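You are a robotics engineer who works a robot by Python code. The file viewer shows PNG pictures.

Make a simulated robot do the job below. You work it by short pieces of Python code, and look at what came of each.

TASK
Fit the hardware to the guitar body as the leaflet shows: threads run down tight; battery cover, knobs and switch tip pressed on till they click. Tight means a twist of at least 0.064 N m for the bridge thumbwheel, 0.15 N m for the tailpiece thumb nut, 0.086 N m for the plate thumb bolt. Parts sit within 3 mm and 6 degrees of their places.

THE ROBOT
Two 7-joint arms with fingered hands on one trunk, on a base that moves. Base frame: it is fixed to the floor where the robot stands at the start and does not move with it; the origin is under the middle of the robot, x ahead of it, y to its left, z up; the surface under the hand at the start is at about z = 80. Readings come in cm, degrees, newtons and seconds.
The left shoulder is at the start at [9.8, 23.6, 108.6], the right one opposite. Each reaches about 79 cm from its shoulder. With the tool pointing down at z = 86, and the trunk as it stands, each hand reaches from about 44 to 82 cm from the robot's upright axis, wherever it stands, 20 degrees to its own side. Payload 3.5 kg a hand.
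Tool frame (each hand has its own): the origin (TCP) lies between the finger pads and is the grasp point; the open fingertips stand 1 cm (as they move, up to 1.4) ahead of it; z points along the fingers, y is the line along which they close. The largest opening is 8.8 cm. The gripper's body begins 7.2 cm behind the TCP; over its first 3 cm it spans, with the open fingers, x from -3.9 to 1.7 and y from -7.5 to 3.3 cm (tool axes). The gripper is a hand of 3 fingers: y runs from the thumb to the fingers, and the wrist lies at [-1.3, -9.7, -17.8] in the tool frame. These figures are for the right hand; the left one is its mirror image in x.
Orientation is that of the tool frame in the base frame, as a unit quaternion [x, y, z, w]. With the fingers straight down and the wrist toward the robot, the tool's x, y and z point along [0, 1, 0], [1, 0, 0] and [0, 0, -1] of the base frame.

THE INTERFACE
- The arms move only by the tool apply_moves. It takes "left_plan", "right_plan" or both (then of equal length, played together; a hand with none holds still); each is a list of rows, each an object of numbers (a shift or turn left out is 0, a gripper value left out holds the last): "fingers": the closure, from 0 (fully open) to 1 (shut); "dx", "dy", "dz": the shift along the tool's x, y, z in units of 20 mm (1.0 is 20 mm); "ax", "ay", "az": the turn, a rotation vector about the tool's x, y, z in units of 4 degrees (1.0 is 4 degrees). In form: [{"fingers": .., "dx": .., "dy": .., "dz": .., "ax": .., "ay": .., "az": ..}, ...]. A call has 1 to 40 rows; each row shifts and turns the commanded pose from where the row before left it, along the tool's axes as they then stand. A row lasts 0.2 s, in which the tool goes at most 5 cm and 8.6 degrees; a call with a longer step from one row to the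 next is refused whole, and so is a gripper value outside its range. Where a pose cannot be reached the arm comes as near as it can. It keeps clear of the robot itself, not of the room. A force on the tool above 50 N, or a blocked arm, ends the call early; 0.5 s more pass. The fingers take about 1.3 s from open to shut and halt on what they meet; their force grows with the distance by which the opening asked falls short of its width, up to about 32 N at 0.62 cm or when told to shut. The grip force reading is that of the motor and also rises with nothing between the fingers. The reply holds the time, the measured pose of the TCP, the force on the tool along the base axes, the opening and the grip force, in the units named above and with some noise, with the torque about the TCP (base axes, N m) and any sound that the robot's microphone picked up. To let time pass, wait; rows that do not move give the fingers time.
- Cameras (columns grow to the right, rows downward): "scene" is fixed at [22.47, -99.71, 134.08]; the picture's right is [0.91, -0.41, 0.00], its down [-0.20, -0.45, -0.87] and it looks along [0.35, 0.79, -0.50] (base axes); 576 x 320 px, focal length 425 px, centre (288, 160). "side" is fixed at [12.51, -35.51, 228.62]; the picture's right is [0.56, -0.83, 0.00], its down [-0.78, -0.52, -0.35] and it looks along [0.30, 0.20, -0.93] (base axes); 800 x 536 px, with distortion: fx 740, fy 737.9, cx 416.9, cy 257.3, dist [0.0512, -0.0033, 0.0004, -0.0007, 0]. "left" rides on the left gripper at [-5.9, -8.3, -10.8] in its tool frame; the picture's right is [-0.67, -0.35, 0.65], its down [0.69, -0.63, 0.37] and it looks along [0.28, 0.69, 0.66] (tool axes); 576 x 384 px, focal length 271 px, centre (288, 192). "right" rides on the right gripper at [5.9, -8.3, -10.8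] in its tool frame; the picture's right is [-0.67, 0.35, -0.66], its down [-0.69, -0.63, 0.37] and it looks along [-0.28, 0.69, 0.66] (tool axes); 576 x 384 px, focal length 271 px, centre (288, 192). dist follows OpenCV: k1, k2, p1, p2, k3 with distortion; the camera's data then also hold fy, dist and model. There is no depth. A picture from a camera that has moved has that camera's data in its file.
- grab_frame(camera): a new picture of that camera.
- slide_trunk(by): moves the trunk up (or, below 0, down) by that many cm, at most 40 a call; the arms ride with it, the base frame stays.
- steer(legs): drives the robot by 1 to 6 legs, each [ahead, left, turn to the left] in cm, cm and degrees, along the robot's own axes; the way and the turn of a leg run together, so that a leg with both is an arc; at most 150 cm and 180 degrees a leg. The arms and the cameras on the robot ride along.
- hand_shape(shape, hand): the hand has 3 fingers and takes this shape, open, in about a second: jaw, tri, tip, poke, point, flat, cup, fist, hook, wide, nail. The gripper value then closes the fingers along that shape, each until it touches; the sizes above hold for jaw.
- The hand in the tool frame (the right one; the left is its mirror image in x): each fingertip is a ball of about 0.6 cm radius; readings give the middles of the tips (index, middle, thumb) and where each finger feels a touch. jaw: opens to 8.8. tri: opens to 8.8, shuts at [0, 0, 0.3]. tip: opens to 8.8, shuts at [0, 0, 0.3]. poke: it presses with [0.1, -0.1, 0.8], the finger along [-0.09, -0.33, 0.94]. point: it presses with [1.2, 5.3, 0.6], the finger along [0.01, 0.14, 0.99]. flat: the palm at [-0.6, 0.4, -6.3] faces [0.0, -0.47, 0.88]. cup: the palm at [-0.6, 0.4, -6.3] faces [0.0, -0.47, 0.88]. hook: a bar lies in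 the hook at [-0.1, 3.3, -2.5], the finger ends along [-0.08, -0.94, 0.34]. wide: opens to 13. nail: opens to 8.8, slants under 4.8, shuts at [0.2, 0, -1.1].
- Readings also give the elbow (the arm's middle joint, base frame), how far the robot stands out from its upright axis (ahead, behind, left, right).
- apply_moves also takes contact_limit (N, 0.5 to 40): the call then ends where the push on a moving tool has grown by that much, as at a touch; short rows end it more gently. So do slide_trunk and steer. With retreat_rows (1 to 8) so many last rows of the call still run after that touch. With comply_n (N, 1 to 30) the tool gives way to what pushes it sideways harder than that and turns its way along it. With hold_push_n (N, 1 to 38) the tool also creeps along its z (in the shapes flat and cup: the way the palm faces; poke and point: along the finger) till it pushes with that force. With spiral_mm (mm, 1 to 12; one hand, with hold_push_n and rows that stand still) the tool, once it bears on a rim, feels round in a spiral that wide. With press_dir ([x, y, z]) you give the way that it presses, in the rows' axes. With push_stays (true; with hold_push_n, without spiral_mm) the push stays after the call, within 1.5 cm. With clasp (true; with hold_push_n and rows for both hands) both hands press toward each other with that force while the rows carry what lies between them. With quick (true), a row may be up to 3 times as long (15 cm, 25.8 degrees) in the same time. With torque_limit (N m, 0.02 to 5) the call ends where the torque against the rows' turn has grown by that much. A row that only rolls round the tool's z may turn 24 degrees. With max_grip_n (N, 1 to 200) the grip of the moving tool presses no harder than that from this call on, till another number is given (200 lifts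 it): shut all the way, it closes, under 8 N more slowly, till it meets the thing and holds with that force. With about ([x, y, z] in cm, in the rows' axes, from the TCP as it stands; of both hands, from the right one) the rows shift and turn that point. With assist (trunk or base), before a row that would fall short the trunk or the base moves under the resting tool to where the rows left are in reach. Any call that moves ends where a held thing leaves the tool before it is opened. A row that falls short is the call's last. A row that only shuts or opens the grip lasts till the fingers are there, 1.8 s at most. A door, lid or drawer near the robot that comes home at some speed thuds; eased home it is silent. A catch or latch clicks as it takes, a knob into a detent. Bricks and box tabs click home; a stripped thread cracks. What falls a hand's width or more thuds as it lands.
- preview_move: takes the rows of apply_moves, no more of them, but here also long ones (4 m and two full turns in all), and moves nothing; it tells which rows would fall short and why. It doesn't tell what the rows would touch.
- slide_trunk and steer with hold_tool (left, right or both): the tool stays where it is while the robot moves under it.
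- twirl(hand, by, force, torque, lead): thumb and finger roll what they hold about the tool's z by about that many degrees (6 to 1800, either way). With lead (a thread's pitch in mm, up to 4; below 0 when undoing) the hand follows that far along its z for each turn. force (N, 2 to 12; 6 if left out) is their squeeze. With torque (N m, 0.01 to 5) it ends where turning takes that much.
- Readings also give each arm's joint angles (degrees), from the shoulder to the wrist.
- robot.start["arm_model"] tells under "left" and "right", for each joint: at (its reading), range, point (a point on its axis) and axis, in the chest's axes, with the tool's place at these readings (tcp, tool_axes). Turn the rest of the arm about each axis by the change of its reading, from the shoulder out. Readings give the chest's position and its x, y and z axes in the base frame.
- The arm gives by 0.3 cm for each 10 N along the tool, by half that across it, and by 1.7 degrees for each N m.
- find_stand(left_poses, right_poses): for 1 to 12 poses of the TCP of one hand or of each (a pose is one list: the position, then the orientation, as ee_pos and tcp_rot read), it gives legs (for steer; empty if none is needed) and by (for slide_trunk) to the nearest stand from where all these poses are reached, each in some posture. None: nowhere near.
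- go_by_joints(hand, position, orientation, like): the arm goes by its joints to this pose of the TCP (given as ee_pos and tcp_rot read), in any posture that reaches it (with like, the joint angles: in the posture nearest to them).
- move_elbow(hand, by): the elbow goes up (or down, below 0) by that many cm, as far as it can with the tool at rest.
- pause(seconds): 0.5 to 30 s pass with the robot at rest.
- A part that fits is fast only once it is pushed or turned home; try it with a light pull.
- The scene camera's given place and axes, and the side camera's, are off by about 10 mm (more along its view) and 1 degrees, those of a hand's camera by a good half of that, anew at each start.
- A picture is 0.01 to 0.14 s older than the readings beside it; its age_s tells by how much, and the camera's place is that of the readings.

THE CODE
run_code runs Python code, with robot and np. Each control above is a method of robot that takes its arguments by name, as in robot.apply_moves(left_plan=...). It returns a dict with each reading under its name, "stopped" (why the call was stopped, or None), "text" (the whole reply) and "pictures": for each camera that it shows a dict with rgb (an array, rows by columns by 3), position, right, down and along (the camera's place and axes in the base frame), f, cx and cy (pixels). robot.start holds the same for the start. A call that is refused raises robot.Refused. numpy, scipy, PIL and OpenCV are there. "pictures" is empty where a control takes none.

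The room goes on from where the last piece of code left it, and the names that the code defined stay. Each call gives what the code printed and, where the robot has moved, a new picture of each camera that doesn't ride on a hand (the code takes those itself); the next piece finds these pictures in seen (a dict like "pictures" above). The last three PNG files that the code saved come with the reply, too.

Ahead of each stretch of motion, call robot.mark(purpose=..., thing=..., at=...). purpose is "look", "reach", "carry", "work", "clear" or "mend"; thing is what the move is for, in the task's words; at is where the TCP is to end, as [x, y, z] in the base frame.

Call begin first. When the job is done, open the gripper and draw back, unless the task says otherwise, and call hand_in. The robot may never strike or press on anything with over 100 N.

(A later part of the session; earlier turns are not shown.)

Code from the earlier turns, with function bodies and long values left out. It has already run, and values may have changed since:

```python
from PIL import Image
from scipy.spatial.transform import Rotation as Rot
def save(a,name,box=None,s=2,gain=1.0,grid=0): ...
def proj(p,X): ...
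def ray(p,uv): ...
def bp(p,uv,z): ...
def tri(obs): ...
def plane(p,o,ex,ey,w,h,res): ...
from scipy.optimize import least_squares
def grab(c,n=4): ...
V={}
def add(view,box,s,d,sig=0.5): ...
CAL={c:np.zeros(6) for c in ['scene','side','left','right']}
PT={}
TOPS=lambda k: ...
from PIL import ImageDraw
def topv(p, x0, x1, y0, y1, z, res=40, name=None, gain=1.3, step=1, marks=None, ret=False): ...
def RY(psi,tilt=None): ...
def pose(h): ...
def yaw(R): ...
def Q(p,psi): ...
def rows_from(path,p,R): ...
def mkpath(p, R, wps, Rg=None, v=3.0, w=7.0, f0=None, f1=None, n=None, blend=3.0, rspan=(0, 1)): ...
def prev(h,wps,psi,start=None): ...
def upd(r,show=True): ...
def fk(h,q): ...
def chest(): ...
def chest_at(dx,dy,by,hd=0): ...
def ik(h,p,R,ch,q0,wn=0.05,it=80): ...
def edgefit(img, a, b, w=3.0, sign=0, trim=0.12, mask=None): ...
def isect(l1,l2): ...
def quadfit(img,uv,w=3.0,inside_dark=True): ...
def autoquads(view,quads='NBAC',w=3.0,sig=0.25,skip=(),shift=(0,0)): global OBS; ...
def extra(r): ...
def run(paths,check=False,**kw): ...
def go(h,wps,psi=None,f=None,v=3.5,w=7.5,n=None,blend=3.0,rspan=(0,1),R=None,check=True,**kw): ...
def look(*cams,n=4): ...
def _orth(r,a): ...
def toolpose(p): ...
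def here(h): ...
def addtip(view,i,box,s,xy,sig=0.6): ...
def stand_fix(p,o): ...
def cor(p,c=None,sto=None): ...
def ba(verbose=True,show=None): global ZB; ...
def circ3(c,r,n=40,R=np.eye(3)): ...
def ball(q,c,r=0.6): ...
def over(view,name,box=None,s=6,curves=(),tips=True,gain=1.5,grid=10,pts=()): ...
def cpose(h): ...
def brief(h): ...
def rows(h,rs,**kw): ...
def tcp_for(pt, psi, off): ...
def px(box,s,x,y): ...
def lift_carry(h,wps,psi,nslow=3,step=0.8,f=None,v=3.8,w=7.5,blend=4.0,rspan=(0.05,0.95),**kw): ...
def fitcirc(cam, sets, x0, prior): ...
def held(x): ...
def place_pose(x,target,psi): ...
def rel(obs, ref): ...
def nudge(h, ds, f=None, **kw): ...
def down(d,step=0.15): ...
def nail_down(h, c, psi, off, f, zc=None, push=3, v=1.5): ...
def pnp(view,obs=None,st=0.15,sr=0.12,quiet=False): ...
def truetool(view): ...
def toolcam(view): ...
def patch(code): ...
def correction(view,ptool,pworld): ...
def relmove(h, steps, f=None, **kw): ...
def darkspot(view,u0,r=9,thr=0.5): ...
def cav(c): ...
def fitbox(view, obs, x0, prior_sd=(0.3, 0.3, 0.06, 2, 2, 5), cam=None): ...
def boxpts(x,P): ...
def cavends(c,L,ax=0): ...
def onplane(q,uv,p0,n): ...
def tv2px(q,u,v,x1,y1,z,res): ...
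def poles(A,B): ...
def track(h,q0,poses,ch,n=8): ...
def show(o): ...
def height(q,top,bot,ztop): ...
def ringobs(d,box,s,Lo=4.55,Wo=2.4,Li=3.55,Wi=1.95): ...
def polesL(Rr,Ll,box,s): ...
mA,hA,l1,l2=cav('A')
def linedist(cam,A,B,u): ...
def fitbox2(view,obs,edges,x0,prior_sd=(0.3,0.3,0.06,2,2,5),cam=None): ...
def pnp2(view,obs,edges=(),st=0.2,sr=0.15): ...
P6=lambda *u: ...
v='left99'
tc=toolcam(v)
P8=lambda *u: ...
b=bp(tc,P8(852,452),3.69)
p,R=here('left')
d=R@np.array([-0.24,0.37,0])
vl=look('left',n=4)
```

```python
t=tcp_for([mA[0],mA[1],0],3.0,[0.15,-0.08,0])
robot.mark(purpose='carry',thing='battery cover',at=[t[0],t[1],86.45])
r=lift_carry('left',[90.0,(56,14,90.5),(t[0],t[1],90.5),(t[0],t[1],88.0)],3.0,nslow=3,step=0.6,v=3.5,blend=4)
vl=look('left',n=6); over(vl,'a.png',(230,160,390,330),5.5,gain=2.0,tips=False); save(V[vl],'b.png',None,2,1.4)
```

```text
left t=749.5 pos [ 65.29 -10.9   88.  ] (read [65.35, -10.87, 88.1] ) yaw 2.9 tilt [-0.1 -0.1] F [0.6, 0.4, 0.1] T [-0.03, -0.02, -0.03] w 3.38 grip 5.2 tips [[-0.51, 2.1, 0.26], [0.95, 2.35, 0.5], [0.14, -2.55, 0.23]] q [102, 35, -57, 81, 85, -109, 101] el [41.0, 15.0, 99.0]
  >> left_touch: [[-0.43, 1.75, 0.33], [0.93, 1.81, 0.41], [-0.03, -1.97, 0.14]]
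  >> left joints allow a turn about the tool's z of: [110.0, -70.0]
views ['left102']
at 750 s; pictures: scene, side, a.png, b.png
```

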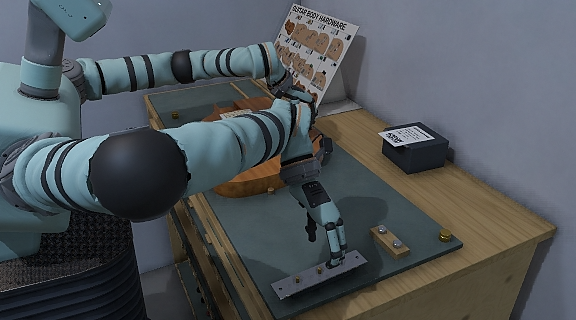

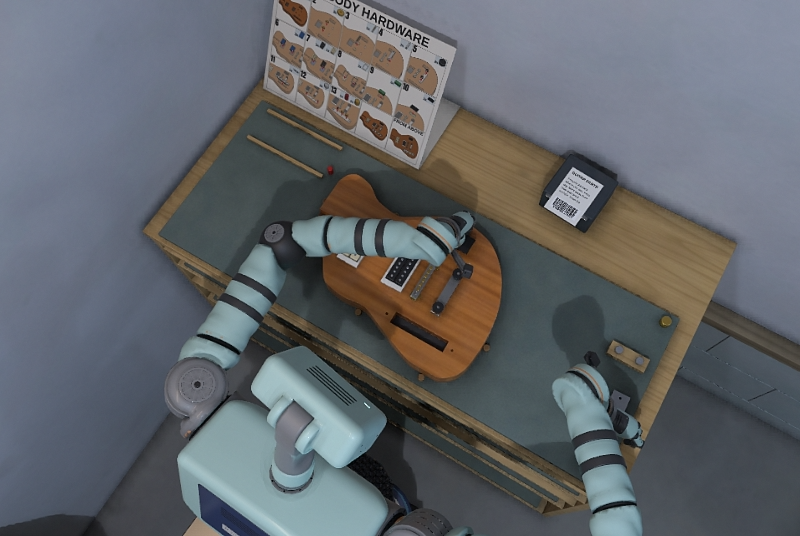

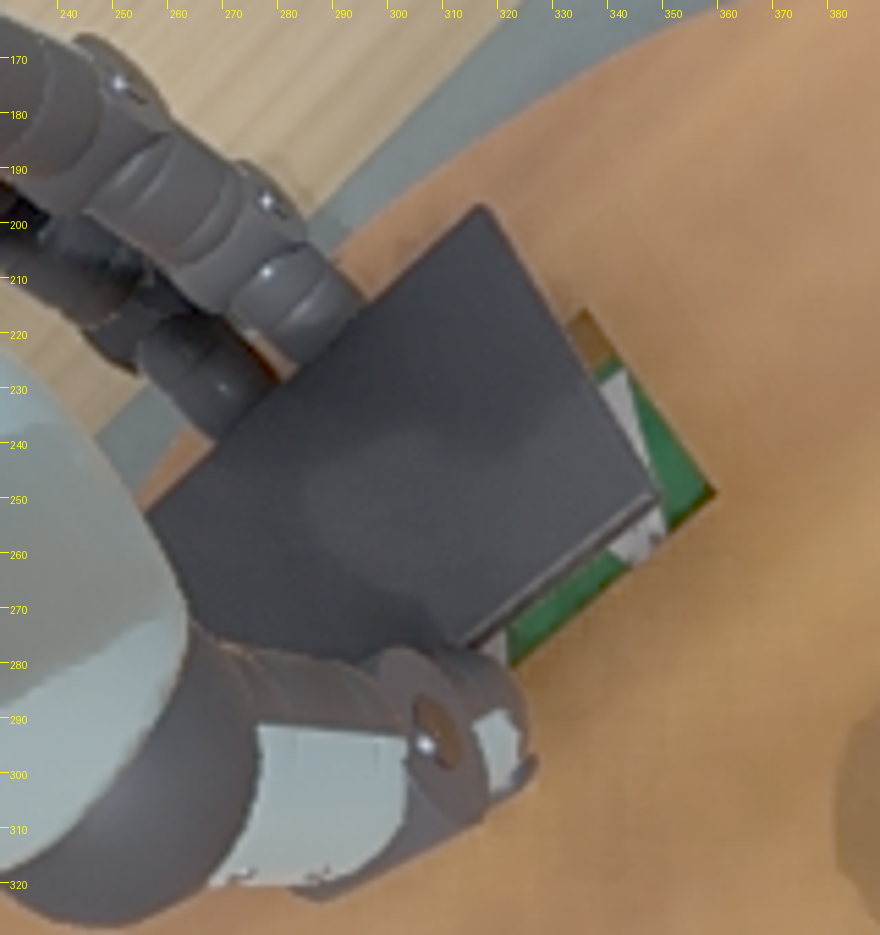

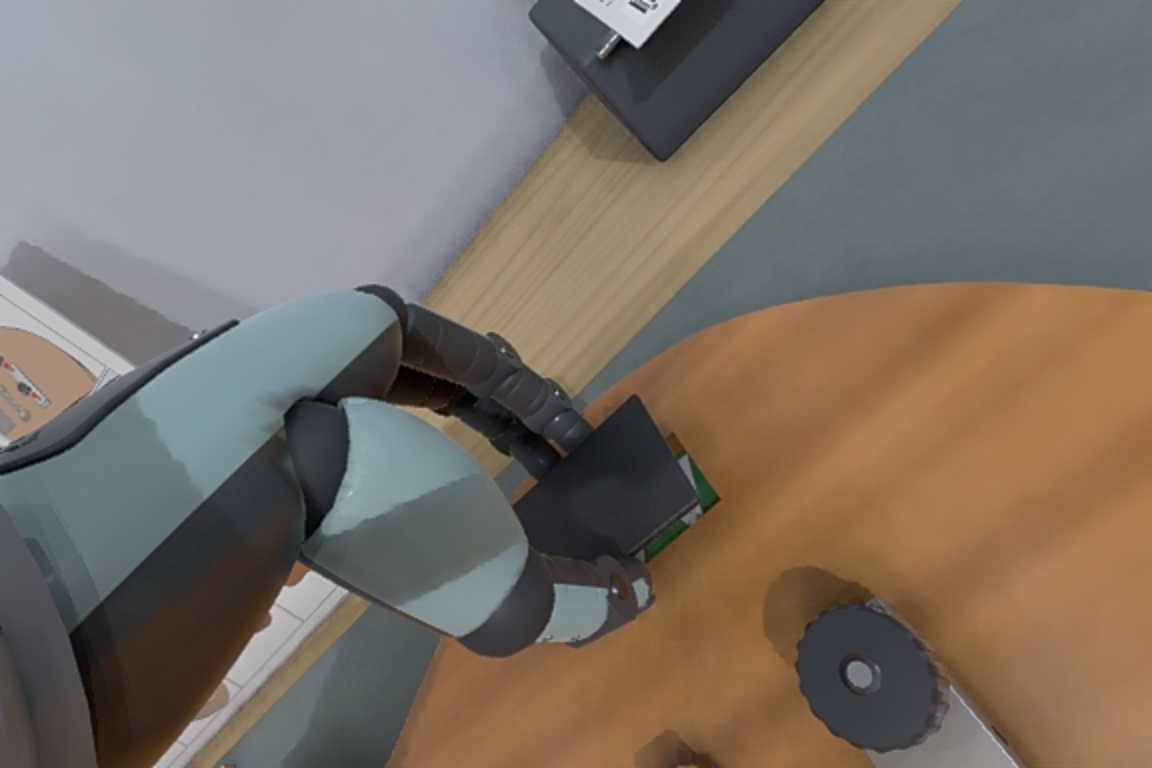

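```python
v='left102'; box=(230,160,390,330); P5=lambda *u:px(box,5.5,*u); L,W,T=2.955,1.85,0.25
# first calibrate size on the view where it lay flat on the mat
xm=fitbox2('left100',[((-L,W,0),P5(480,194)),((-L,-W,0),P5(667,463)),((-L,-W,T),P5(681,471))],[((-L,W,0),(L,W,0),P5(147,520)),((-L,-W,0),(L,-W,0),P5(375,712))],[0.12,0,0.23,0,0,0],(0.3,0.3,0.2,0.3,0.3,5))
x=fitbox2(v,[((-L,W,0),P5(482,200)),((-L,-W,0),P5(650,488)),((-L,-W,T),P5(664,499))],[((-L,W,0),(L,W,0),P5(147,513)),((-L,-W,0),(L,-W,0),P5(452,646)),((-L,-W,T),(L,-W,T),P5(478,649))],[0.12,-0.08,0.1,3,0,0],(0.3,0.3,0.08,2,3,5))
pnp2(v,[('Afr',P5(584,307)),('Anr',P5(719,492)),('tft',px((0,0),2,860,675))],[('Anr','Anl',P5(512,668))])
w=cavends('A',2.4,1)
P=boxpts(x,[(2.4,0,0.85),(-2.4,0,0.85)]); d,a=correction(v,P,w)
P=boxpts(x,[(2.4,0,0),(-2.4,0,0)]); correction(v,P,w)
```

```text
fit [ 0.16  0.01  0.33  0.02  0.05 -0.01] sd [0.03 0.06 0.09 0.29 0.28 0.34] res [ 0.2 -0.2 -0.2  0.1 -0.2 -0.1  0.1 -0.4]
fit [ 0.21 -0.15  0.08  2.27 -1.07  2.67] sd [0.03 0.05 0.08 0.75 0.83 0.49] res [ 0.1  0.1 -0.2  0.3  0.2 -0.4 -0.  -0.3  0.4]
left102 pnp shift [-0.04  0.09  0.12] rot [-0.04 -0.08  0.01] res [ 0.3  0.3 -0.7  0.1  0.3 -0.1  0.4]
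now [[65.04, -8.2, 87.15], [65.07, -13.0, 87.25]] want [[65.32, -8.31, 85.46], [65.57, -13.1, 85.46]] shift [ 0.4  -0.09  0.  ] turn 2.64
now [[65.08, -8.18, 88.0], [65.1, -12.98, 88.1]] want [[65.32, -8.31, 85.46], [65.57, -13.1, 85.46]] shift [ 0.37 -0.11  0.  ] turn 2.64
at 750 s; pictures: none, as the robot has not moved
```

```python
def blob(view,u0,r=7,bright=True,ch=None):
    img=V[view]['rgb'].astype(float); img=img.mean(2) if ch is None else img[...,ch]
    u=np.array(u0,float)
    for _ in range(4):
        x0,y0=int(round(u[0])),int(round(u[1])); yy,xx=np.mgrid[y0-r-1:y0+r+2,x0-r-1:x0+r+2]; sub=img[yy,xx]*(1 if bright else -1)
        dd=np.hypot(xx-u[0],yy-u[1]); ins=np.median(sub[dd<r*0.4]); out=np.median(sub[(dd>r*0.85)&(dd<=r+0.5)])
        wgt=np.clip((sub-out)/(ins-out),0,1); wgt=np.clip((wgt-0.3)/0.4,0,1)*(dd<=r+0.5)
        u=np.array([(wgt*xx).sum(),(wgt*yy).sum()])/wgt.sum()
    return u
P6=lambda *u:px((240,170),6,*u)
ims=[]
for k in ('left95','left96','left97','left98','left102'):
    u0=proj(cor(V[k]),PT['tft'])[0]; u=blob(k,u0,8); V[k]['stud']=u; print(k,u0,u)
    im=Image.fromarray(V[k]['rgb'][int(u[1])-14:int(u[1])+15,int(u[0])-14:int(u[0])+15]).resize((232,232),Image.BICUBIC); d_=ImageDraw.Draw(im); cx,cy=((u-u.astype(int))+14.5)*8; d_.ellipse([cx-2,cy-2,cx+2,cy+2],fill=(255,0,0)); ims.append(np.array(im))
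Image.fromarray(np.hstack(ims)).save('a.png')
g=autoquads('left98','A',2); print(g)
pnp2('left98',[('Afr',P6(490,242)),('Anr',P6(636,462)),('Afl',P6(158,560))]); print(truetool('left98')[0], bp(cor(V['left98']),V['left98']['stud'],87.83),PT['tft'])
pnp2('left98',[('Afr',P6(490,242)),('Anr',P6(636,462)),('Afl',P6(158,560)),('tft',V['left98']['stud'])]); print(truetool('left98')[0])
xb=np.array([0.12,-0.16,-0.11,-1.18,-0.77,0.55]); wb=cavends('A',2.375,1)
for k,obs,ed in [('left95',[('Afr',P6(550,247)),('Anr',P6(699,454))],[('Anr','Anl',P6(506,624))]),('left96',[('Afr',P6(545,268)),('Anr',P6(696,487))],[('Anr','Anl',P6(508,643))]),('left97',[('Afr',P6(492,243)),('Anr',P6(637,463))],[])]:
    pnp2(k,obs+[('tft',V[k]['stud'])],ed); print(truetool(k)[0]); correction(k,boxpts(xb,[(2.375,0,1.6),(-2.375,0,1.6)]),wb)
```

```text
left95 [427.4  335.93] [427.22 335.97]
left96 [431.73 352.33] [428.52 350.53]
left97 [417.56 347.77] [414.23 346.82]
left98 [417.1  348.69] [413.46 345.84]
left102 [429.83 336.93] [429.4  336.79]
{'Afr': array([321.16, 210.05]), 'Anr': array([346.06, 247.84])}
left98 pnp shift [ 0.05  0.02 -0.15] rot [0.01 0.02 0.03] res [ 0.4  0.3 -0.2 -0.1 -0.1 -0.2]
[ 65.54 -10.83  86.36] [ 59.   -14.33  87.83] [ 58.9  -14.38  87.83]
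left98 pnp shift [-0.07 -0.07  0.  ] rot [ 0.02 -0.03 -0.  ] res [ 0.   0.7 -1.  -0.2  0.3 -0.5  0.3  0.1]
[ 65.42 -10.91  86.51]
left95 pnp shift [-0.06  0.08  0.12] rot [-0.04 -0.08  0.01] res [ 0.4  0.6 -0.6  0.1  0.4 -0.   0.7]
[ 65.29 -10.67  87.43]
now [[65.06, -8.21, 85.9], [65.25, -12.95, 85.97]] want [[65.33, -8.33, 85.46], [65.57, -13.08, 85.46]] shift [ 0.29 -0.12  0.  ] turn 0.64
left96 pnp shift [-0.06 -0.02  0.03] rot [-0.06 -0.08 -0.03] res [ 0.2  0.6 -0.8 -0.1  0.4 -0.1  0.2]
[ 65.64 -10.76  87.13]
now [[65.38, -8.29, 85.61], [65.62, -13.04, 85.67]] want [[65.33, -8.33, 85.46], [65.57, -13.08, 85.46]] shift [-0.05 -0.04  0.  ] turn 0.13
left97 pnp shift [-0.06 -0.07  0.01] rot [-0.06 -0.07 -0.04] res [ 0.1  0.5 -0.8 -0.3  0.3 -0.1]
[ 65.45 -10.89  86.5 ]
now [[65.19, -8.42, 84.99], [65.43, -13.17, 85.04]] want [[65.33, -8.33, 85.46], [65.57, -13.08, 85.46]] shift [0.14 0.09 0.  ] turn 0.04
at 750 s; pictures: a.png
```

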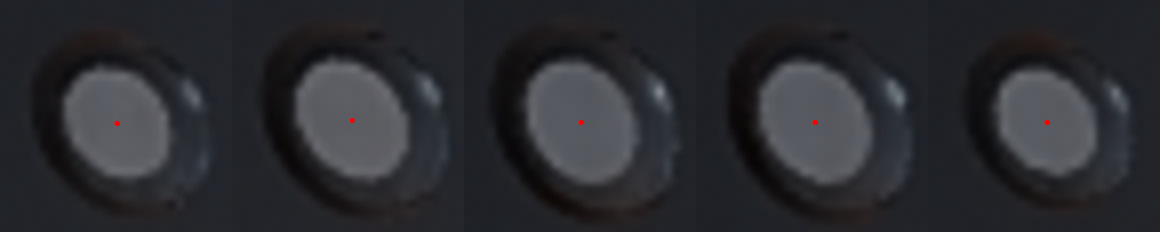

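```python
def align(h,view,x,ctr,Rw,zs,f=None,damp=1.0,**kw):
    # bring the held part (pose x in the tool frame) to centre ctr (xy) and axes Rw; zs: downward shifts per row; the side/turn correction is spread over the first rows given in nfix
    nfix=kw.pop('nfix',2); tp,R=truetool(view); Rx=Rot.from_rotvec(np.radians(x[3:])).as_matrix()
    Rt=Rw@Rx.T; pt=np.array(ctr,float)-Rt@x[:3]; d=(pt-tp)*damp; d[2]=0
    rv=Rot.from_matrix(R.T@Rt).as_rotvec()*damp; print('shift',d.round(2),'turn (tool axes)',np.degrees(rv).round(2))
    p,R0=here(h); path=[]; z=0
    for i,dz in enumerate(zs):
        u=min(1,(i+1)/nfix); z+=dz; path.append((p+d*u-[0,0,z],R0@Rot.from_rotvec(rv*u).as_matrix(),f))
    return rows(h,rows_from(path,p,R0),**kw)
v='left102'; pnp2(v,[('Afr',P5(584,307)),('Anr',P5(719,492)),('tft',V[v]['stud'])],[('Anr','Anl',P5(512,668))])
xc=x.copy(); xc[1]=-0.12; xc[2]=0.12
r=align('left',v,xc,mA,RY(hA),[0.3,0.45,0.35,0.2],nfix=3)
vl=look('left',n=6); over(vl,'a.png',(230,160,390,330),5.5,gain=2.0,tips=False)
```

```text
left102 pnp shift [-0.05  0.09  0.13] rot [-0.03 -0.07  0.01] res [ 0.3  0.4 -0.7  0.1  0.3 -0.1  0.4]
shift [ 0.34 -0.11  0.  ] turn (tool axes) [-2.4   1.13 -2.67]
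left t=750.8 pos [ 65.59 -10.94  86.73] (read [65.61, -11.01, 86.78] ) yaw 5.5 tilt [2.2 1.5] F [0.3, -0.1, -0.9] T [0.0, 0.0, 0.01] w 3.38 grip 4.6 tips [[-0.48, 2.23, 0.26], [0.95, 2.35, 0.5], [-0.02, -2.51, 0.19]] q [102, 34, -59, 82, 82, -110, 105] el [41.0, 14.0, 99.0]
  >> left_touch: [[-0.46, 1.77, 0.28], [0.9, 1.73, 0.43], [-0.01, -2.06, 0.17]]
  >> left joints allow a turn about the tool's z of: [110.0, -70.0]
views ['left103']
at 751 s; pictures: scene, side, a.png
```

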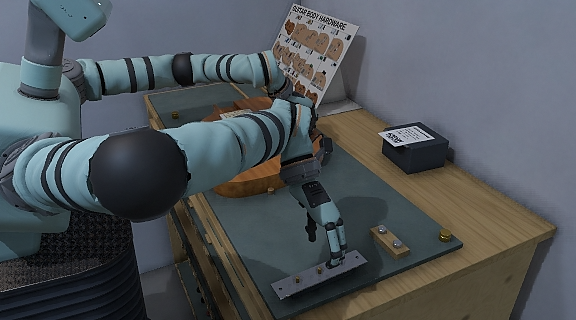

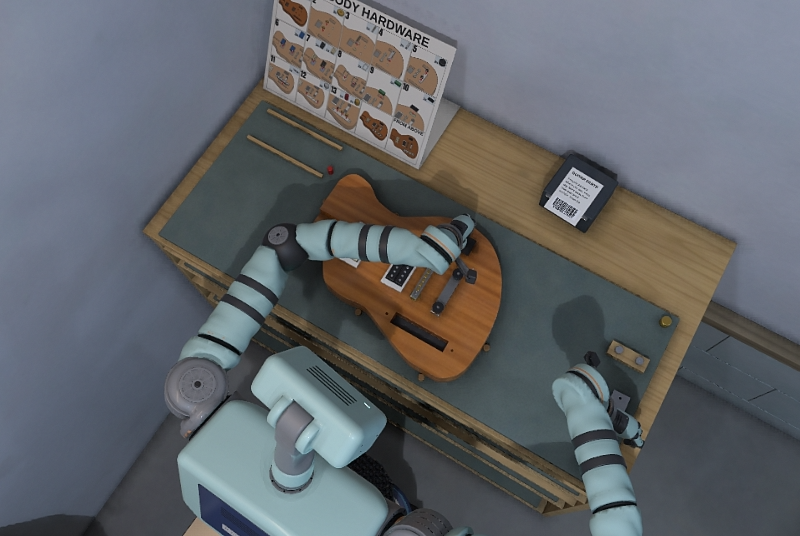

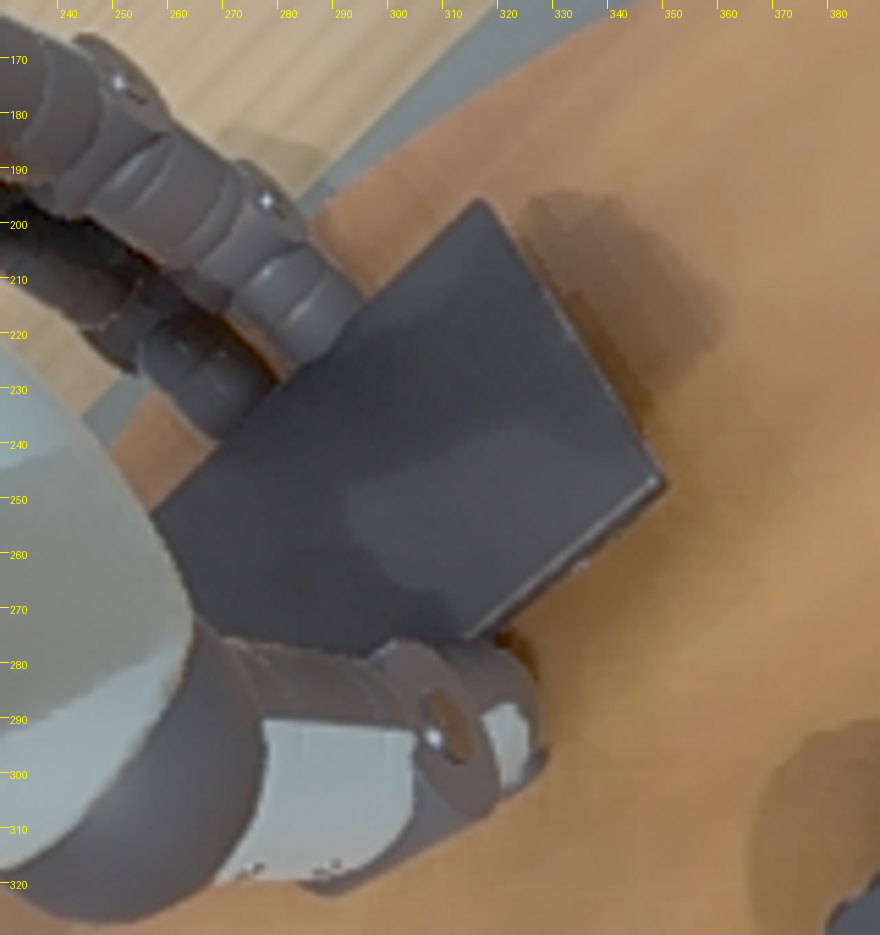

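```python
v='left103'
x=fitbox2(v,[((-L,W,0),P5(481,195)),((-L,-W,0),P5(654,476)),((-L,-W,T),P5(668,487))],[((-L,W,0),(L,W,0),P5(152,513)),((-L,-W,0),(L,-W,0),P5(460,636)),((-L,-W,T),(L,-W,T),P5(500,630))],[0.12,-0.08,0.12,3,0,0],(0.3,0.3,0.05,2,3,5))
V[v]['stud']=blob(v,proj(cor(V[v]),PT['tft'])[0],9); print(V[v]['stud'],proj(cor(V[v]),PT['tft'])[0])
pnp2(v,[('tft',V[v]['stud'])],[('Anr','Anl',P5(583,570))],st=0.12,sr=0.1); print(truetool(v)[0])
P=boxpts(x,[(2.4,0,0.85),(-2.4,0,0.85)]); d,a=correction(v,P,w)
tp,R=truetool(v); print([(tp+R@p).round(2) for p in boxpts(x,[(2.4,1.3,0.85),(2.4,-1.3,0.85),(-2.4,1.3,0.85),(-2.4,-1.3,0.85)])])
over(v,'a.png',(300,220,460,370),6,curves=[[PT[k] for k in('Afl','Afr','Anr','Anl','Afl')]],tips=False,gain=2.0,pts=[PT['tft']])
```

```text
fit [ 0.17 -0.13  0.11  2.22 -1.26  1.67] sd [0.03 0.04 0.05 0.67 0.82 0.48] res [ 0.1  0.2 -0.1  0.3  0.2 -0.3 -0.  -0.5  0.6]
[407.26 355.64] [408.54 358.83]
left103 pnp shift [-0.12 -0.08  0.23] rot [ 0.02 -0.02  0.  ] res [0.2 0.2 0.6]
[ 65.48 -11.02  86.97]
now [[65.18, -8.46, 86.01], [65.5, -13.25, 86.01]] want [[65.32, -8.31, 85.46], [65.57, -13.1, 85.46]] shift [0.1  0.15 0.  ] turn -0.86
[array([66.48, -8.38, 86.01]), array([63.89, -8.55, 86.01]), array([ 66.8 , -13.16,  86.01]), array([ 64.21, -13.34,  86.  ])]
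at 751 s; pictures: a.png
```

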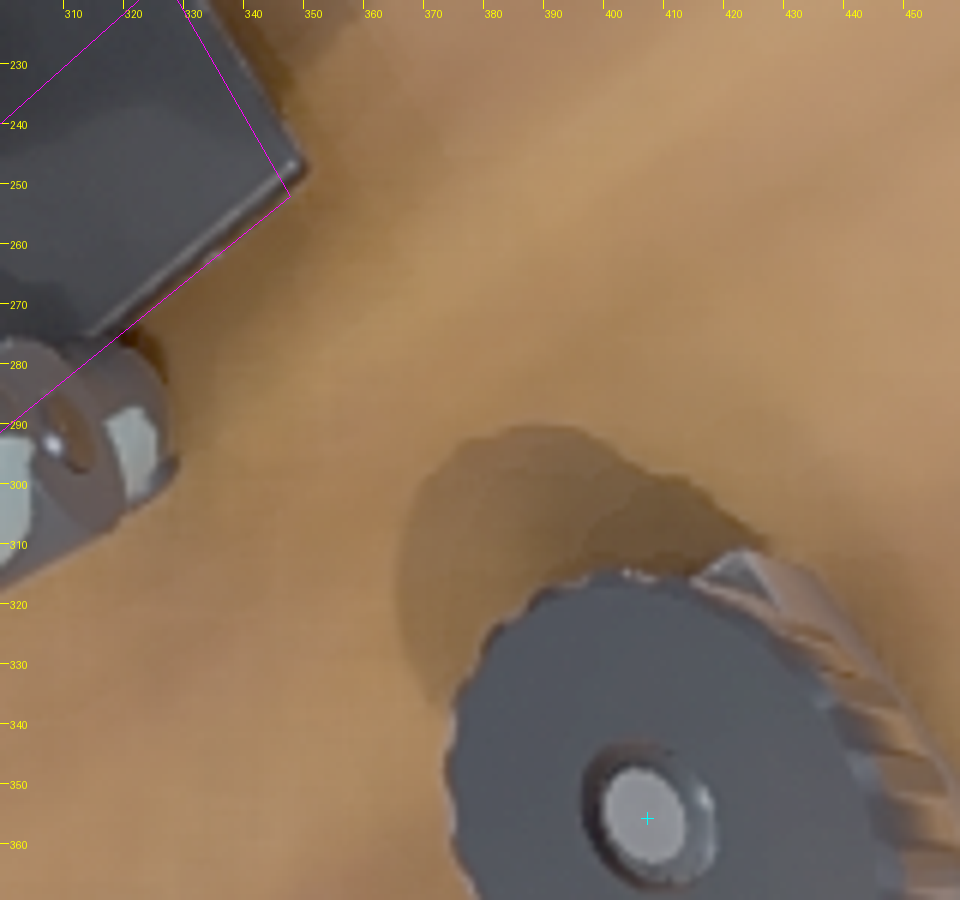

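```python
r=relmove('left',[((0.07,0.13,-0.08),-0.8)]+[((0,0,-0.1),0)]*5,contact_limit=1.8)
vl=look('left',n=6); over(vl,'a.png',(230,160,390,330),5.5,gain=2.0,tips=False)
```

```text
left t=752.5 pos [ 65.84 -10.84  86.52] (read [65.64, -10.88, 86.5] ) yaw 5.0 tilt [2.5 1.3] F [0.2, 0.7, -0.9] T [0.01, 0.0, -0.04] w 3.38 grip 4.3 tips [[-0.48, 2.23, 0.26], [0.95, 2.35, 0.5], [-0.02, -2.51, 0.19]] q [101, 34, -59, 82, 81, -109, 104] el [42.0, 14.0, 99.0]
  >> left_touch: [[-0.52, 1.85, 0.24], [0.93, 1.77, 0.45], [-0.05, -1.91, 0.25]]
  >> left joints allow a turn about the tool's z of: [110.0, -70.0]
  >> stopped in row 6 (left hand): the force on the tool changed by as much as was asked; the commanded pose now lies on the row's line, as far along as the tool got
views ['left104']
at 752 s; pictures: scene, side, a.png
```

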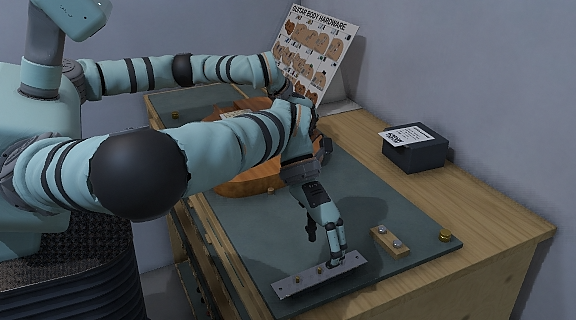

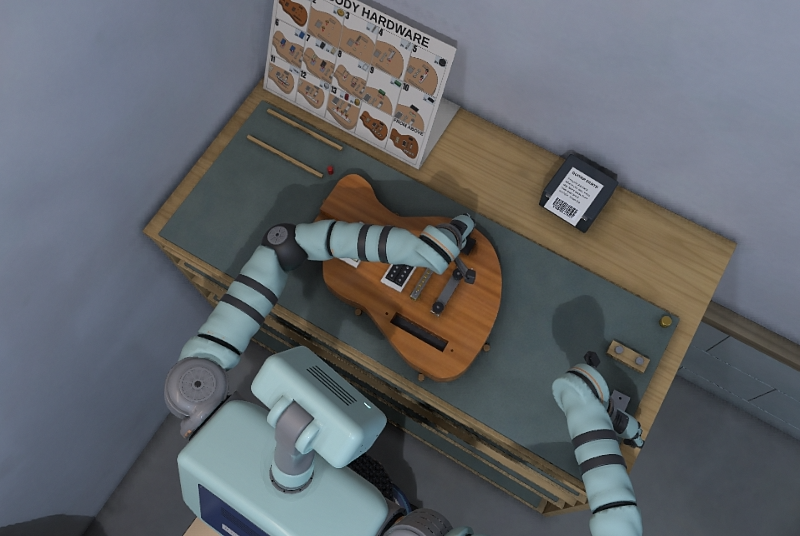

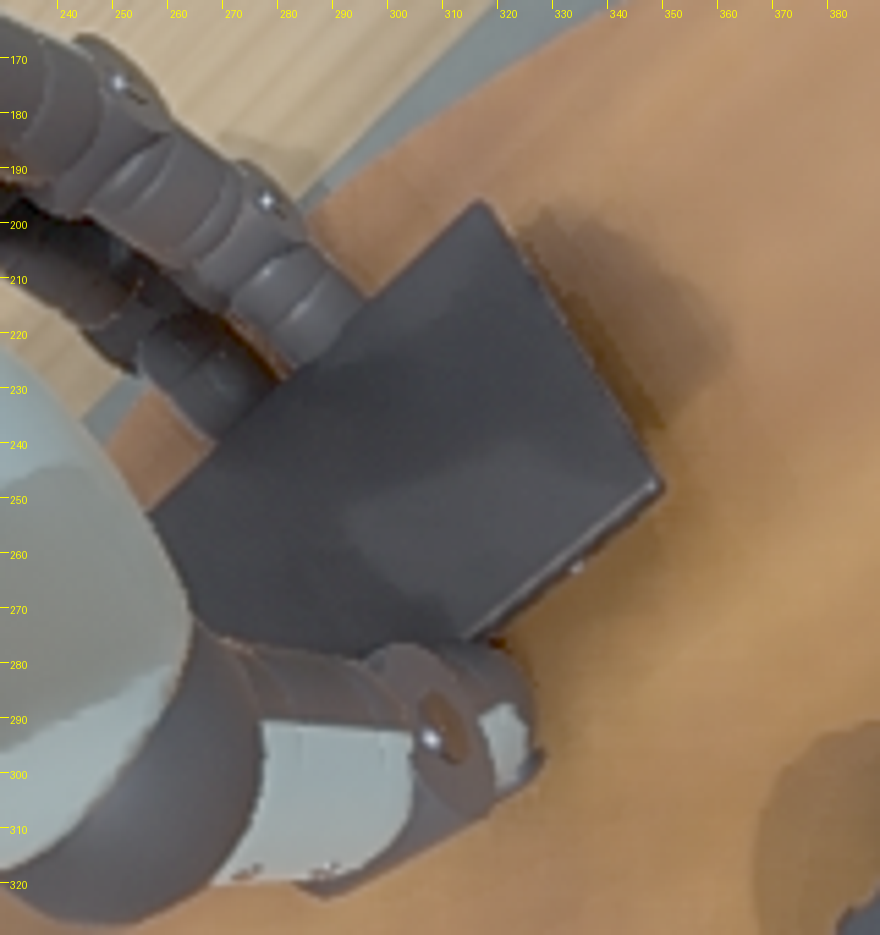

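```python
r=upd(robot.pause(seconds=0.8)); extra(r)
v='left104'
x=fitbox2(v,[((-L,W,0),P5(481,197)),((-L,-W,0),P5(652,481)),((-L,-W,T),P5(666,491))],[((-L,W,0),(L,W,0),P5(148,513)),((-L,-W,0),(L,-W,0),P5(458,639)),((-L,-W,T),(L,-W,T),P5(492,637))],[0.12,-0.08,0.12,3,0,0],(0.3,0.3,0.05,2,3,5))
V[v]['stud']=blob(v,V['left103']['stud'],9); print(V[v]['stud'])
for zz in (86.4,86.5,86.6):
    p=V[v]; p.pop('dv',None); tp0,_=toolpose(p); M=np.stack([p['right'],p['down'],p['along']],1)
    def dv(y): return np.r_[M.T@np.array([y[0],y[1],zz-tp0[2]]),-0.04,-0.07,0]
    s=least_squares(lambda y:proj(cor(p,CAL['left']+dv(y)),PT['tft'])[0]-p['stud'],[0,0]); p['dv']=dv(s.x)
    print(zz,truetool(v)[0]); d,a=correction(v,boxpts(x,[(2.4,0,0.85),(-2.4,0,0.85)]),w)
over(v,'a.png',(300,225,365,290),14,curves=[[PT[k] for k in('Afl','Afr','Anr','Anl','Afl')]],tips=False,gain=2.2)
```

```text
>> left_mean force: [-0.01, -0.12, 0.16]
  >> left_touch: [[-0.48, 1.81, 0.24], [0.92, 1.7, 0.45], [0.0, -2.01, 0.24]]
  >> right_mean force: [-0.07, 0.0, -0.11]
fit [ 0.19 -0.12  0.11  2.01 -1.1   2.07] sd [0.03 0.04 0.05 0.68 0.82 0.48] res [ 0.   0.1 -0.1  0.3  0.2 -0.2 -0.1 -0.3  0.6]
[410.12 357.77]
86.4 [ 65.67 -10.8   86.41]
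now [[65.42, -8.22, 85.45], [65.67, -13.01, 85.45]] want [[65.32, -8.31, 85.46], [65.57, -13.1, 85.46]] shift [-0.09 -0.09  0.  ] turn -0.03
86.5 [ 65.65 -10.84  86.51]
now [[65.4, -8.26, 85.55], [65.65, -13.05, 85.55]] want [[65.32, -8.31, 85.46], [65.57, -13.1, 85.46]] shift [-0.08 -0.05  0.  ] turn -0.03
86.6 [ 65.64 -10.88  86.61]
now [[65.39, -8.29, 85.65], [65.64, -13.09, 85.65]] want [[65.32, -8.31, 85.46], [65.57, -13.1, 85.46]] shift [-0.07 -0.01  0.  ] turn -0.03
at 753 s; pictures: scene, side, a.png
```

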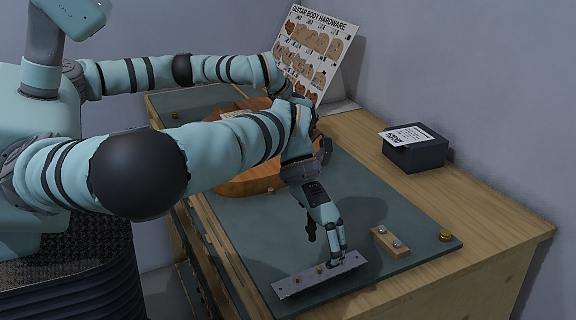

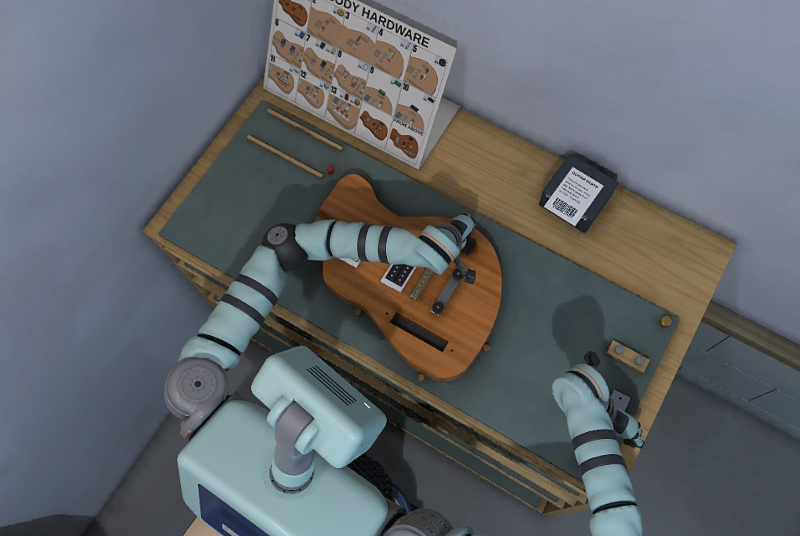

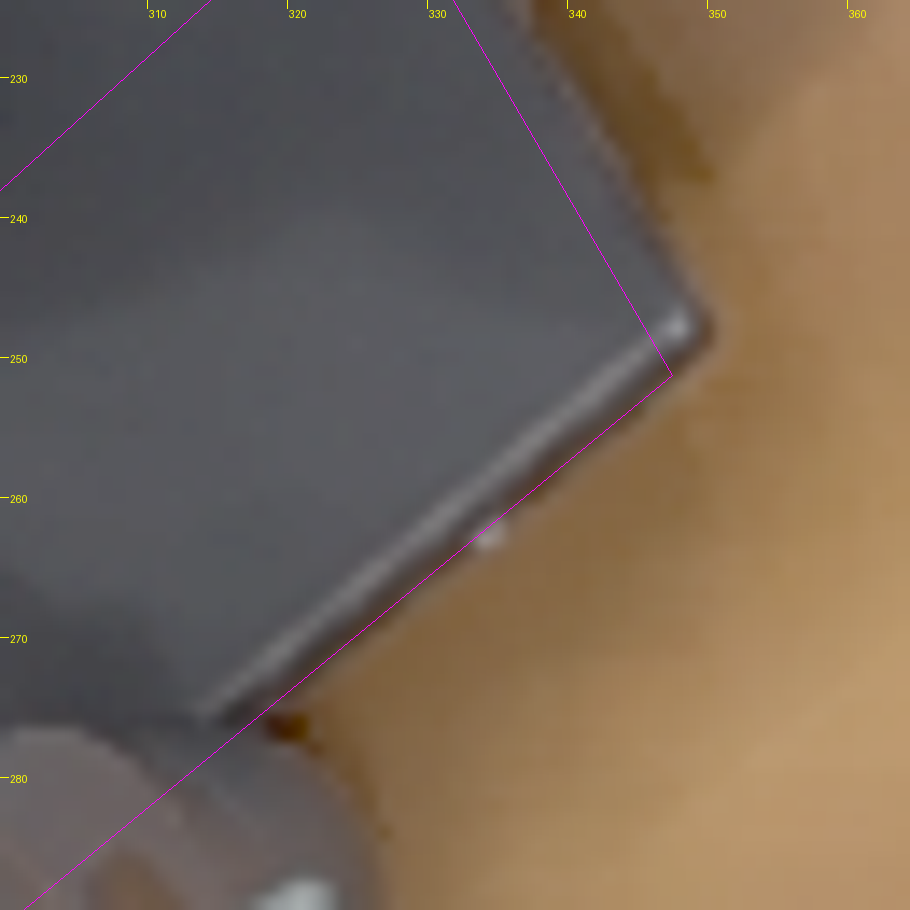

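```python
r=relmove('left',[((-0.06,-0.02,-0.03),0)]+[((0,0,-0.07),0)]*4,contact_limit=2.4)
r=upd(robot.pause(seconds=0.6)); extra(r)
vl=look('left',n=6); over(vl,'a.png',(230,160,390,330),5.5,gain=2.0,tips=False)
```

```text
left t=754.5 pos [ 65.58 -10.78  86.62] (read [65.72, -10.93, 86.54] ) yaw 5.0 tilt [2.5 1.3] F [0.0, -0.7, 0.5] T [-0.01, -0.01, -0.02] w 3.38 grip 4.5 tips [[-0.56, 2.2, 0.4], [0.95, 2.35, 0.5], [-0.01, -2.46, 0.17]] q [101, 34, -59, 82, 81, -109, 104] el [42.0, 14.0, 99.0]
  >> left_touch: [[-0.51, 1.84, 0.31], [0.83, 1.76, 0.51], [0.02, -2.0, 0.19]]
  >> left joints allow a turn about the tool's z of: [110.0, -70.0]
  >> stopped in row 4 (left hand): the force on the tool changed by as much as was asked; the commanded pose now lies on the row's line, as far along as the tool got
  >> left_mean force: [0.07, 0.15, -0.51]
  >> left_touch: [[-0.45, 1.77, 0.33], [0.89, 1.83, 0.41], [0.05, -2.02, 0.14]]
  >> right_mean force: [-0.09, 0.2, -0.23]
views ['left105']
at 755 s; pictures: scene, side, a.png
```

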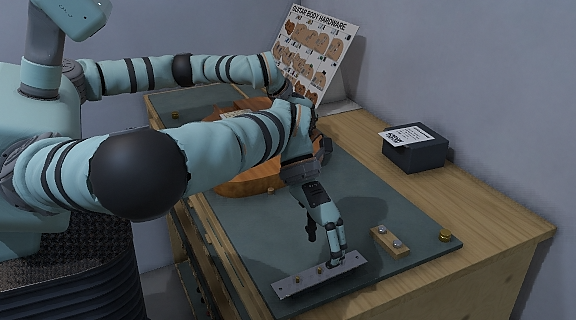

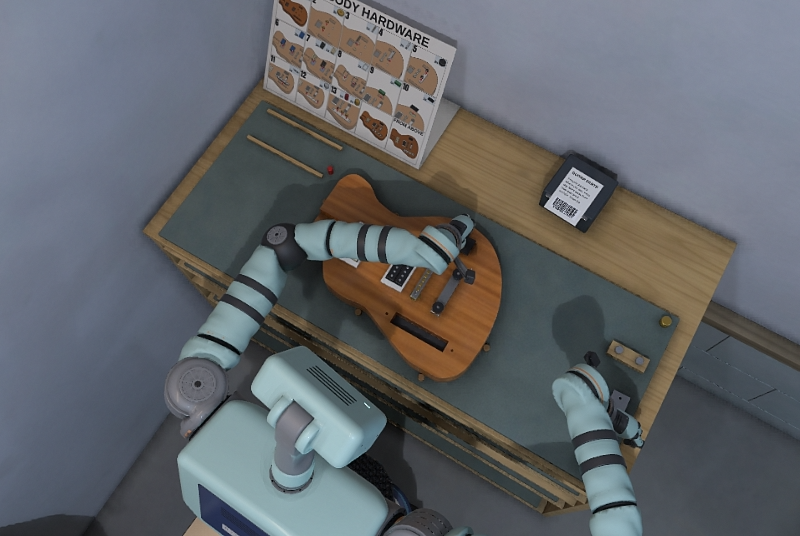

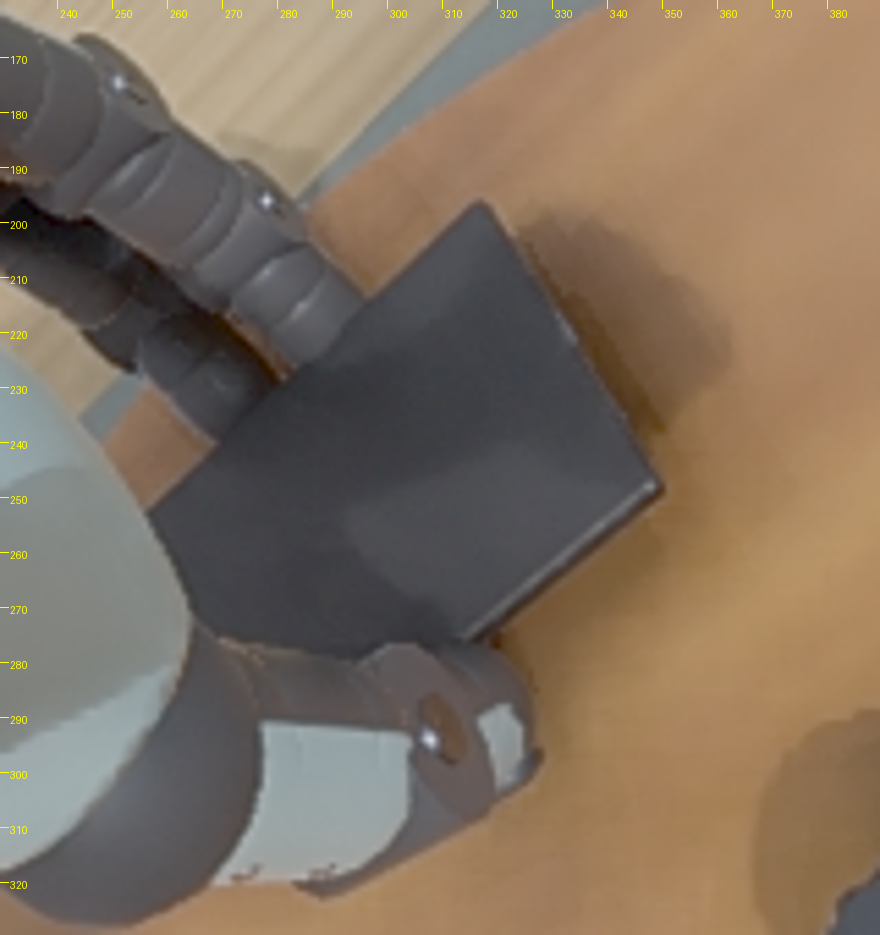

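```python
r=rows('left',[dict(fingers=0.70),dict(fingers=0.66),dict(fingers=0.62),{}])
vl=look('left',n=6); over(vl,'a.png',(230,160,390,330),5.5,gain=2.0,tips=False)
```

```text
left t=757.0 pos [ 65.58 -10.8   86.62] (read [65.72, -10.93, 86.55] ) yaw 5.0 tilt [2.5 1.3] F [-0.4, 0.4, 0.0] T [-0.01, 0.01, 0.06] w 4.83 grip 0.1 tips [[-0.53, 3.11, 0.41], [0.9, 3.11, 0.41], [0.15, -3.15, 0.21]] q [101, 34, -59, 82, 81, -109, 104] el [42.0, 14.0, 99.0]
  >> left_mean force: [0.04, -0.08, 0.02]
  >> right_mean force: [-0.04, 0.15, 0.05]
  >> left joints allow a turn about the tool's z of: [110.0, -70.0]
views ['left106']
at 757 s; pictures: scene, side, a.png
```

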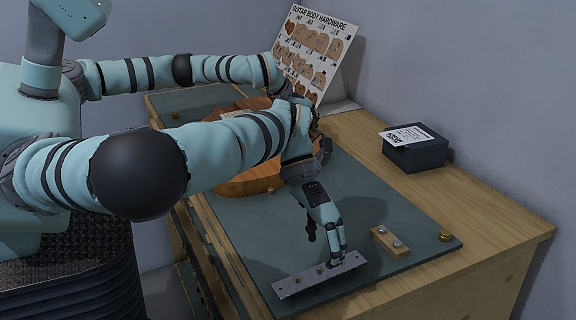

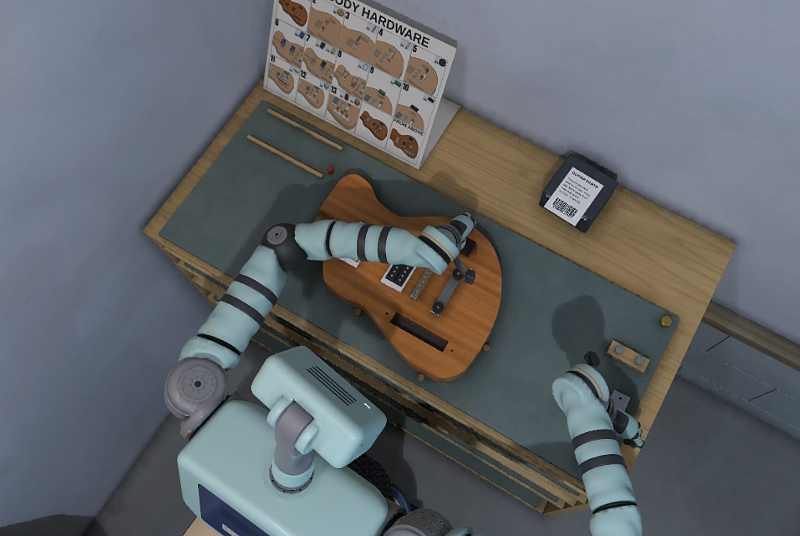

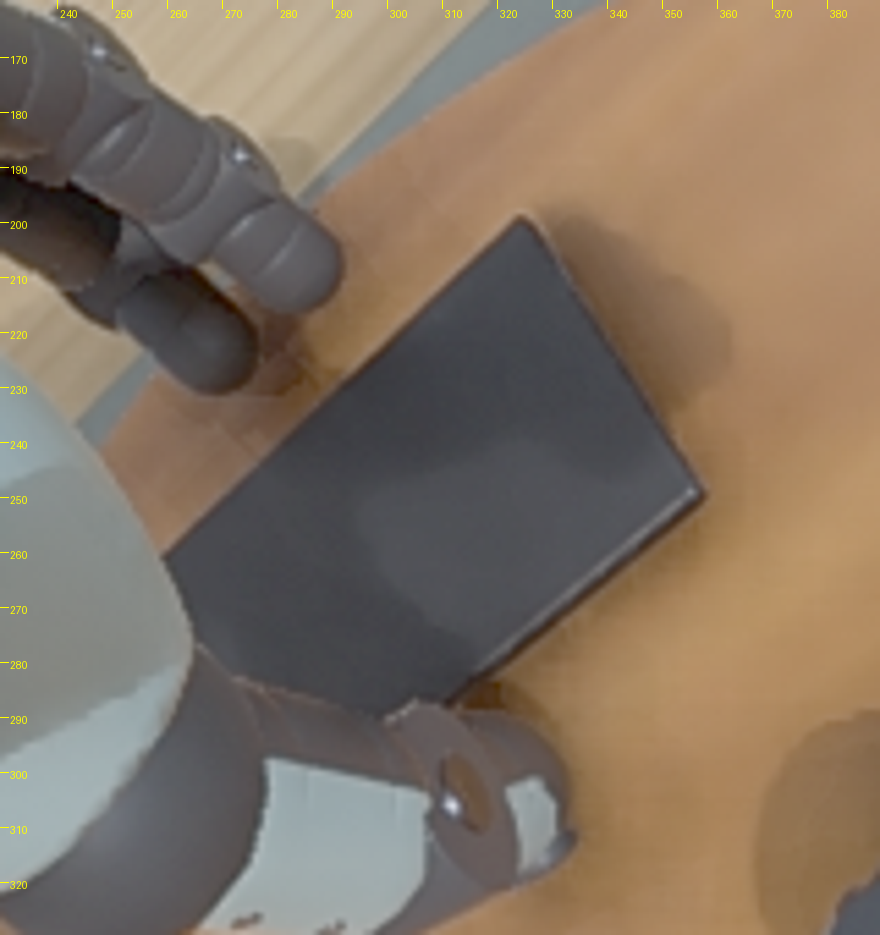

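```python
v='left106'
x=fitbox2(v,[((-L,W,0),P5(523,212)),((-L,-W,0),P5(695,488)),((-L,-W,T),P5(709,495))],[((-L,W,0),(L,W,0),P5(163,555)),((-L,-W,0),(L,-W,0),P5(428,699)),((-L,-W,T),(L,-W,T),P5(452,703))],[0.15,-0.1,0.7,2,-1,2],(0.15,0.15,0.5,4,4,3))
V[v]['stud']=blob(v,V['left104']['stud'],9); print(V[v]['stud'])
p=V[v]; zz=86.55; tp0,_=toolpose(p); M=np.stack([p['right'],p['down'],p['along']],1)
dv=lambda y:np.r_[M.T@np.array([y[0],y[1],zz-tp0[2]]),-0.04,-0.07,0]
s=least_squares(lambda y:proj(cor(p,CAL['left']+dv(y)),PT['tft'])[0]-p['stud'],[0,0]); p['dv']=dv(s.x)
tp,R=truetool(v); print(tp,tp+R@x[:3],[(tp+R@q_).round(2) for q_ in boxpts(x,[(L,W,0),(L,-W,0),(-L,W,0),(-L,-W,0)])])
```

```text
fit [ 0.1  -0.06  0.82  3.04 -1.41  2.03] sd [0.05 0.11 0.18 1.28 0.94 0.56] res [ 0.3  0.1 -0.3 -0.2 -0.1 -0.1  0.3 -0.7  0.1]
[409.89 353.96]
[ 65.56 -10.81  86.56] [ 65.53 -10.69  85.74] [array([67.22, -7.64, 85.72]), array([63.53, -7.84, 85.75]), array([ 67.54, -13.54,  85.74]), array([ 63.84, -13.74,  85.77])]
at 757 s; pictures: none, as the robot has not moved
```

```python
robot.mark(purpose='work',thing='battery cover',at=[65.5,-10.85,86.6])
p,R=here('left'); Rg=RY(3.0)
rv=Rot.from_matrix(R.T@Rg).as_rotvec(); Ri=lambda u:R@Rot.from_rotvec(rv*u).as_matrix()
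tp,_=truetool('left106'); d=np.array([65.5,-10.83,0])-[tp[0],tp[1],0]
path=[(p+[0,0,0.55],Ri(0.3),0.62),(p+d*0.5+[0,0,0.85],Ri(0.6),0.7),(p+d+[0,0,0.9],Ri(1),0.82),(p+d+[0,0,0.85],Ri(1),0.91),(p+d+[0,0,0.7],Ri(1),0.91),(p+d+[0,0,0.5],Ri(1),0.91)]
r=rows('left',rows_from(path,p,R))
r=rows('left',[dict(dz=0.06)]*9,contact_limit=16)
print(r['text'][-900:])
```

```text
left t=759.2 pos [ 65.62 -10.91  87.08] (read [65.59, -10.89, 87.13] ) yaw 2.7 tilt [-0.3  0. ] F [0.0, -0.4, -0.2] T [-0.02, 0.0, -0.01] w 1.27 grip 0.0 tips [[-0.53, 1.15, 0.32], [0.94, 1.23, 0.32], [-0.01, -1.23, 0.21]] q [101, 34, -57, 81, 84, -108, 100] el [41.0, 14.0, 99.0]
  >> left joints allow a turn about the tool's z of: [100.0, -70.0]
left t=761.7 pos [ 65.81 -10.98  86.71] (read [65.75, -10.88, 86.7] ) yaw 2.8 tilt [-0.  -0.3] F [0.5, -0.9, 2.4] T [0.0, -0.01, 0.03] w 1.18 grip 0.0 tips [[-0.53, 1.15, 0.32], [0.94, 1.23, 0.32], [0.02, -1.22, 0.32]] q [101, 34, -57, 81, 83, -107, 100] el [42.0, 15.0, 99.0]
  >> left_touch: [-, -, [-0.32, -1.61, 1.01]]
  >> left joints allow a turn about the tool's z of: [100.0, -70.0]
  >> heard: snap
  >> stopped in row 9 (left hand): the force on the tool changed by as much as was asked; the commanded pose now lies on the row's line, as far along as the tool got
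 [48.76, -54.67, 88.41]
right_tcp_rot: [0.999, 0.047, 0.0, 0.003]
right_contact_force: [0.4, -0.1, -0.2]
right_wrist_torque: [0.02, 0.01, -0.02]
right_gripper_width: 5.06
right_finger_force: 0.1
right_shape: jaw
right_fingertips: [[0.49, 3.19, 0.35], [-0.95, 3.17, 0.22], [0.02, -3.16, 0.22]]
right_joint angles: [142.2, 92.7, -122.7, 115.6, 120.7, -121.2, 169.4]
right_elbow: [23.23, -61.2, 113.01]
left joints allow a turn about the tool's z of: [100.0, -70.0]
trunk travel left (down, up): [-9.1, 36.4]
robot x, y, heading: [-2.26, -13.35, -0.1]
stands out: [72.2, 26.1, 34.3, 56.1]
chest position: [5.83, -13.19, 99.68]
chest axes: [[0.9386, 0.0009, -0.345], [-0.0005, 1.0, 0.0013], [0.345, -0.001, 0.9386]]
heard: snap
stops so far: 1
stopped in row 9 (left hand): the force on the tool changed by as much as was asked; the commanded pose now lies on the row's line, as far along as the tool got
at 762 s; pictures: scene, side
```

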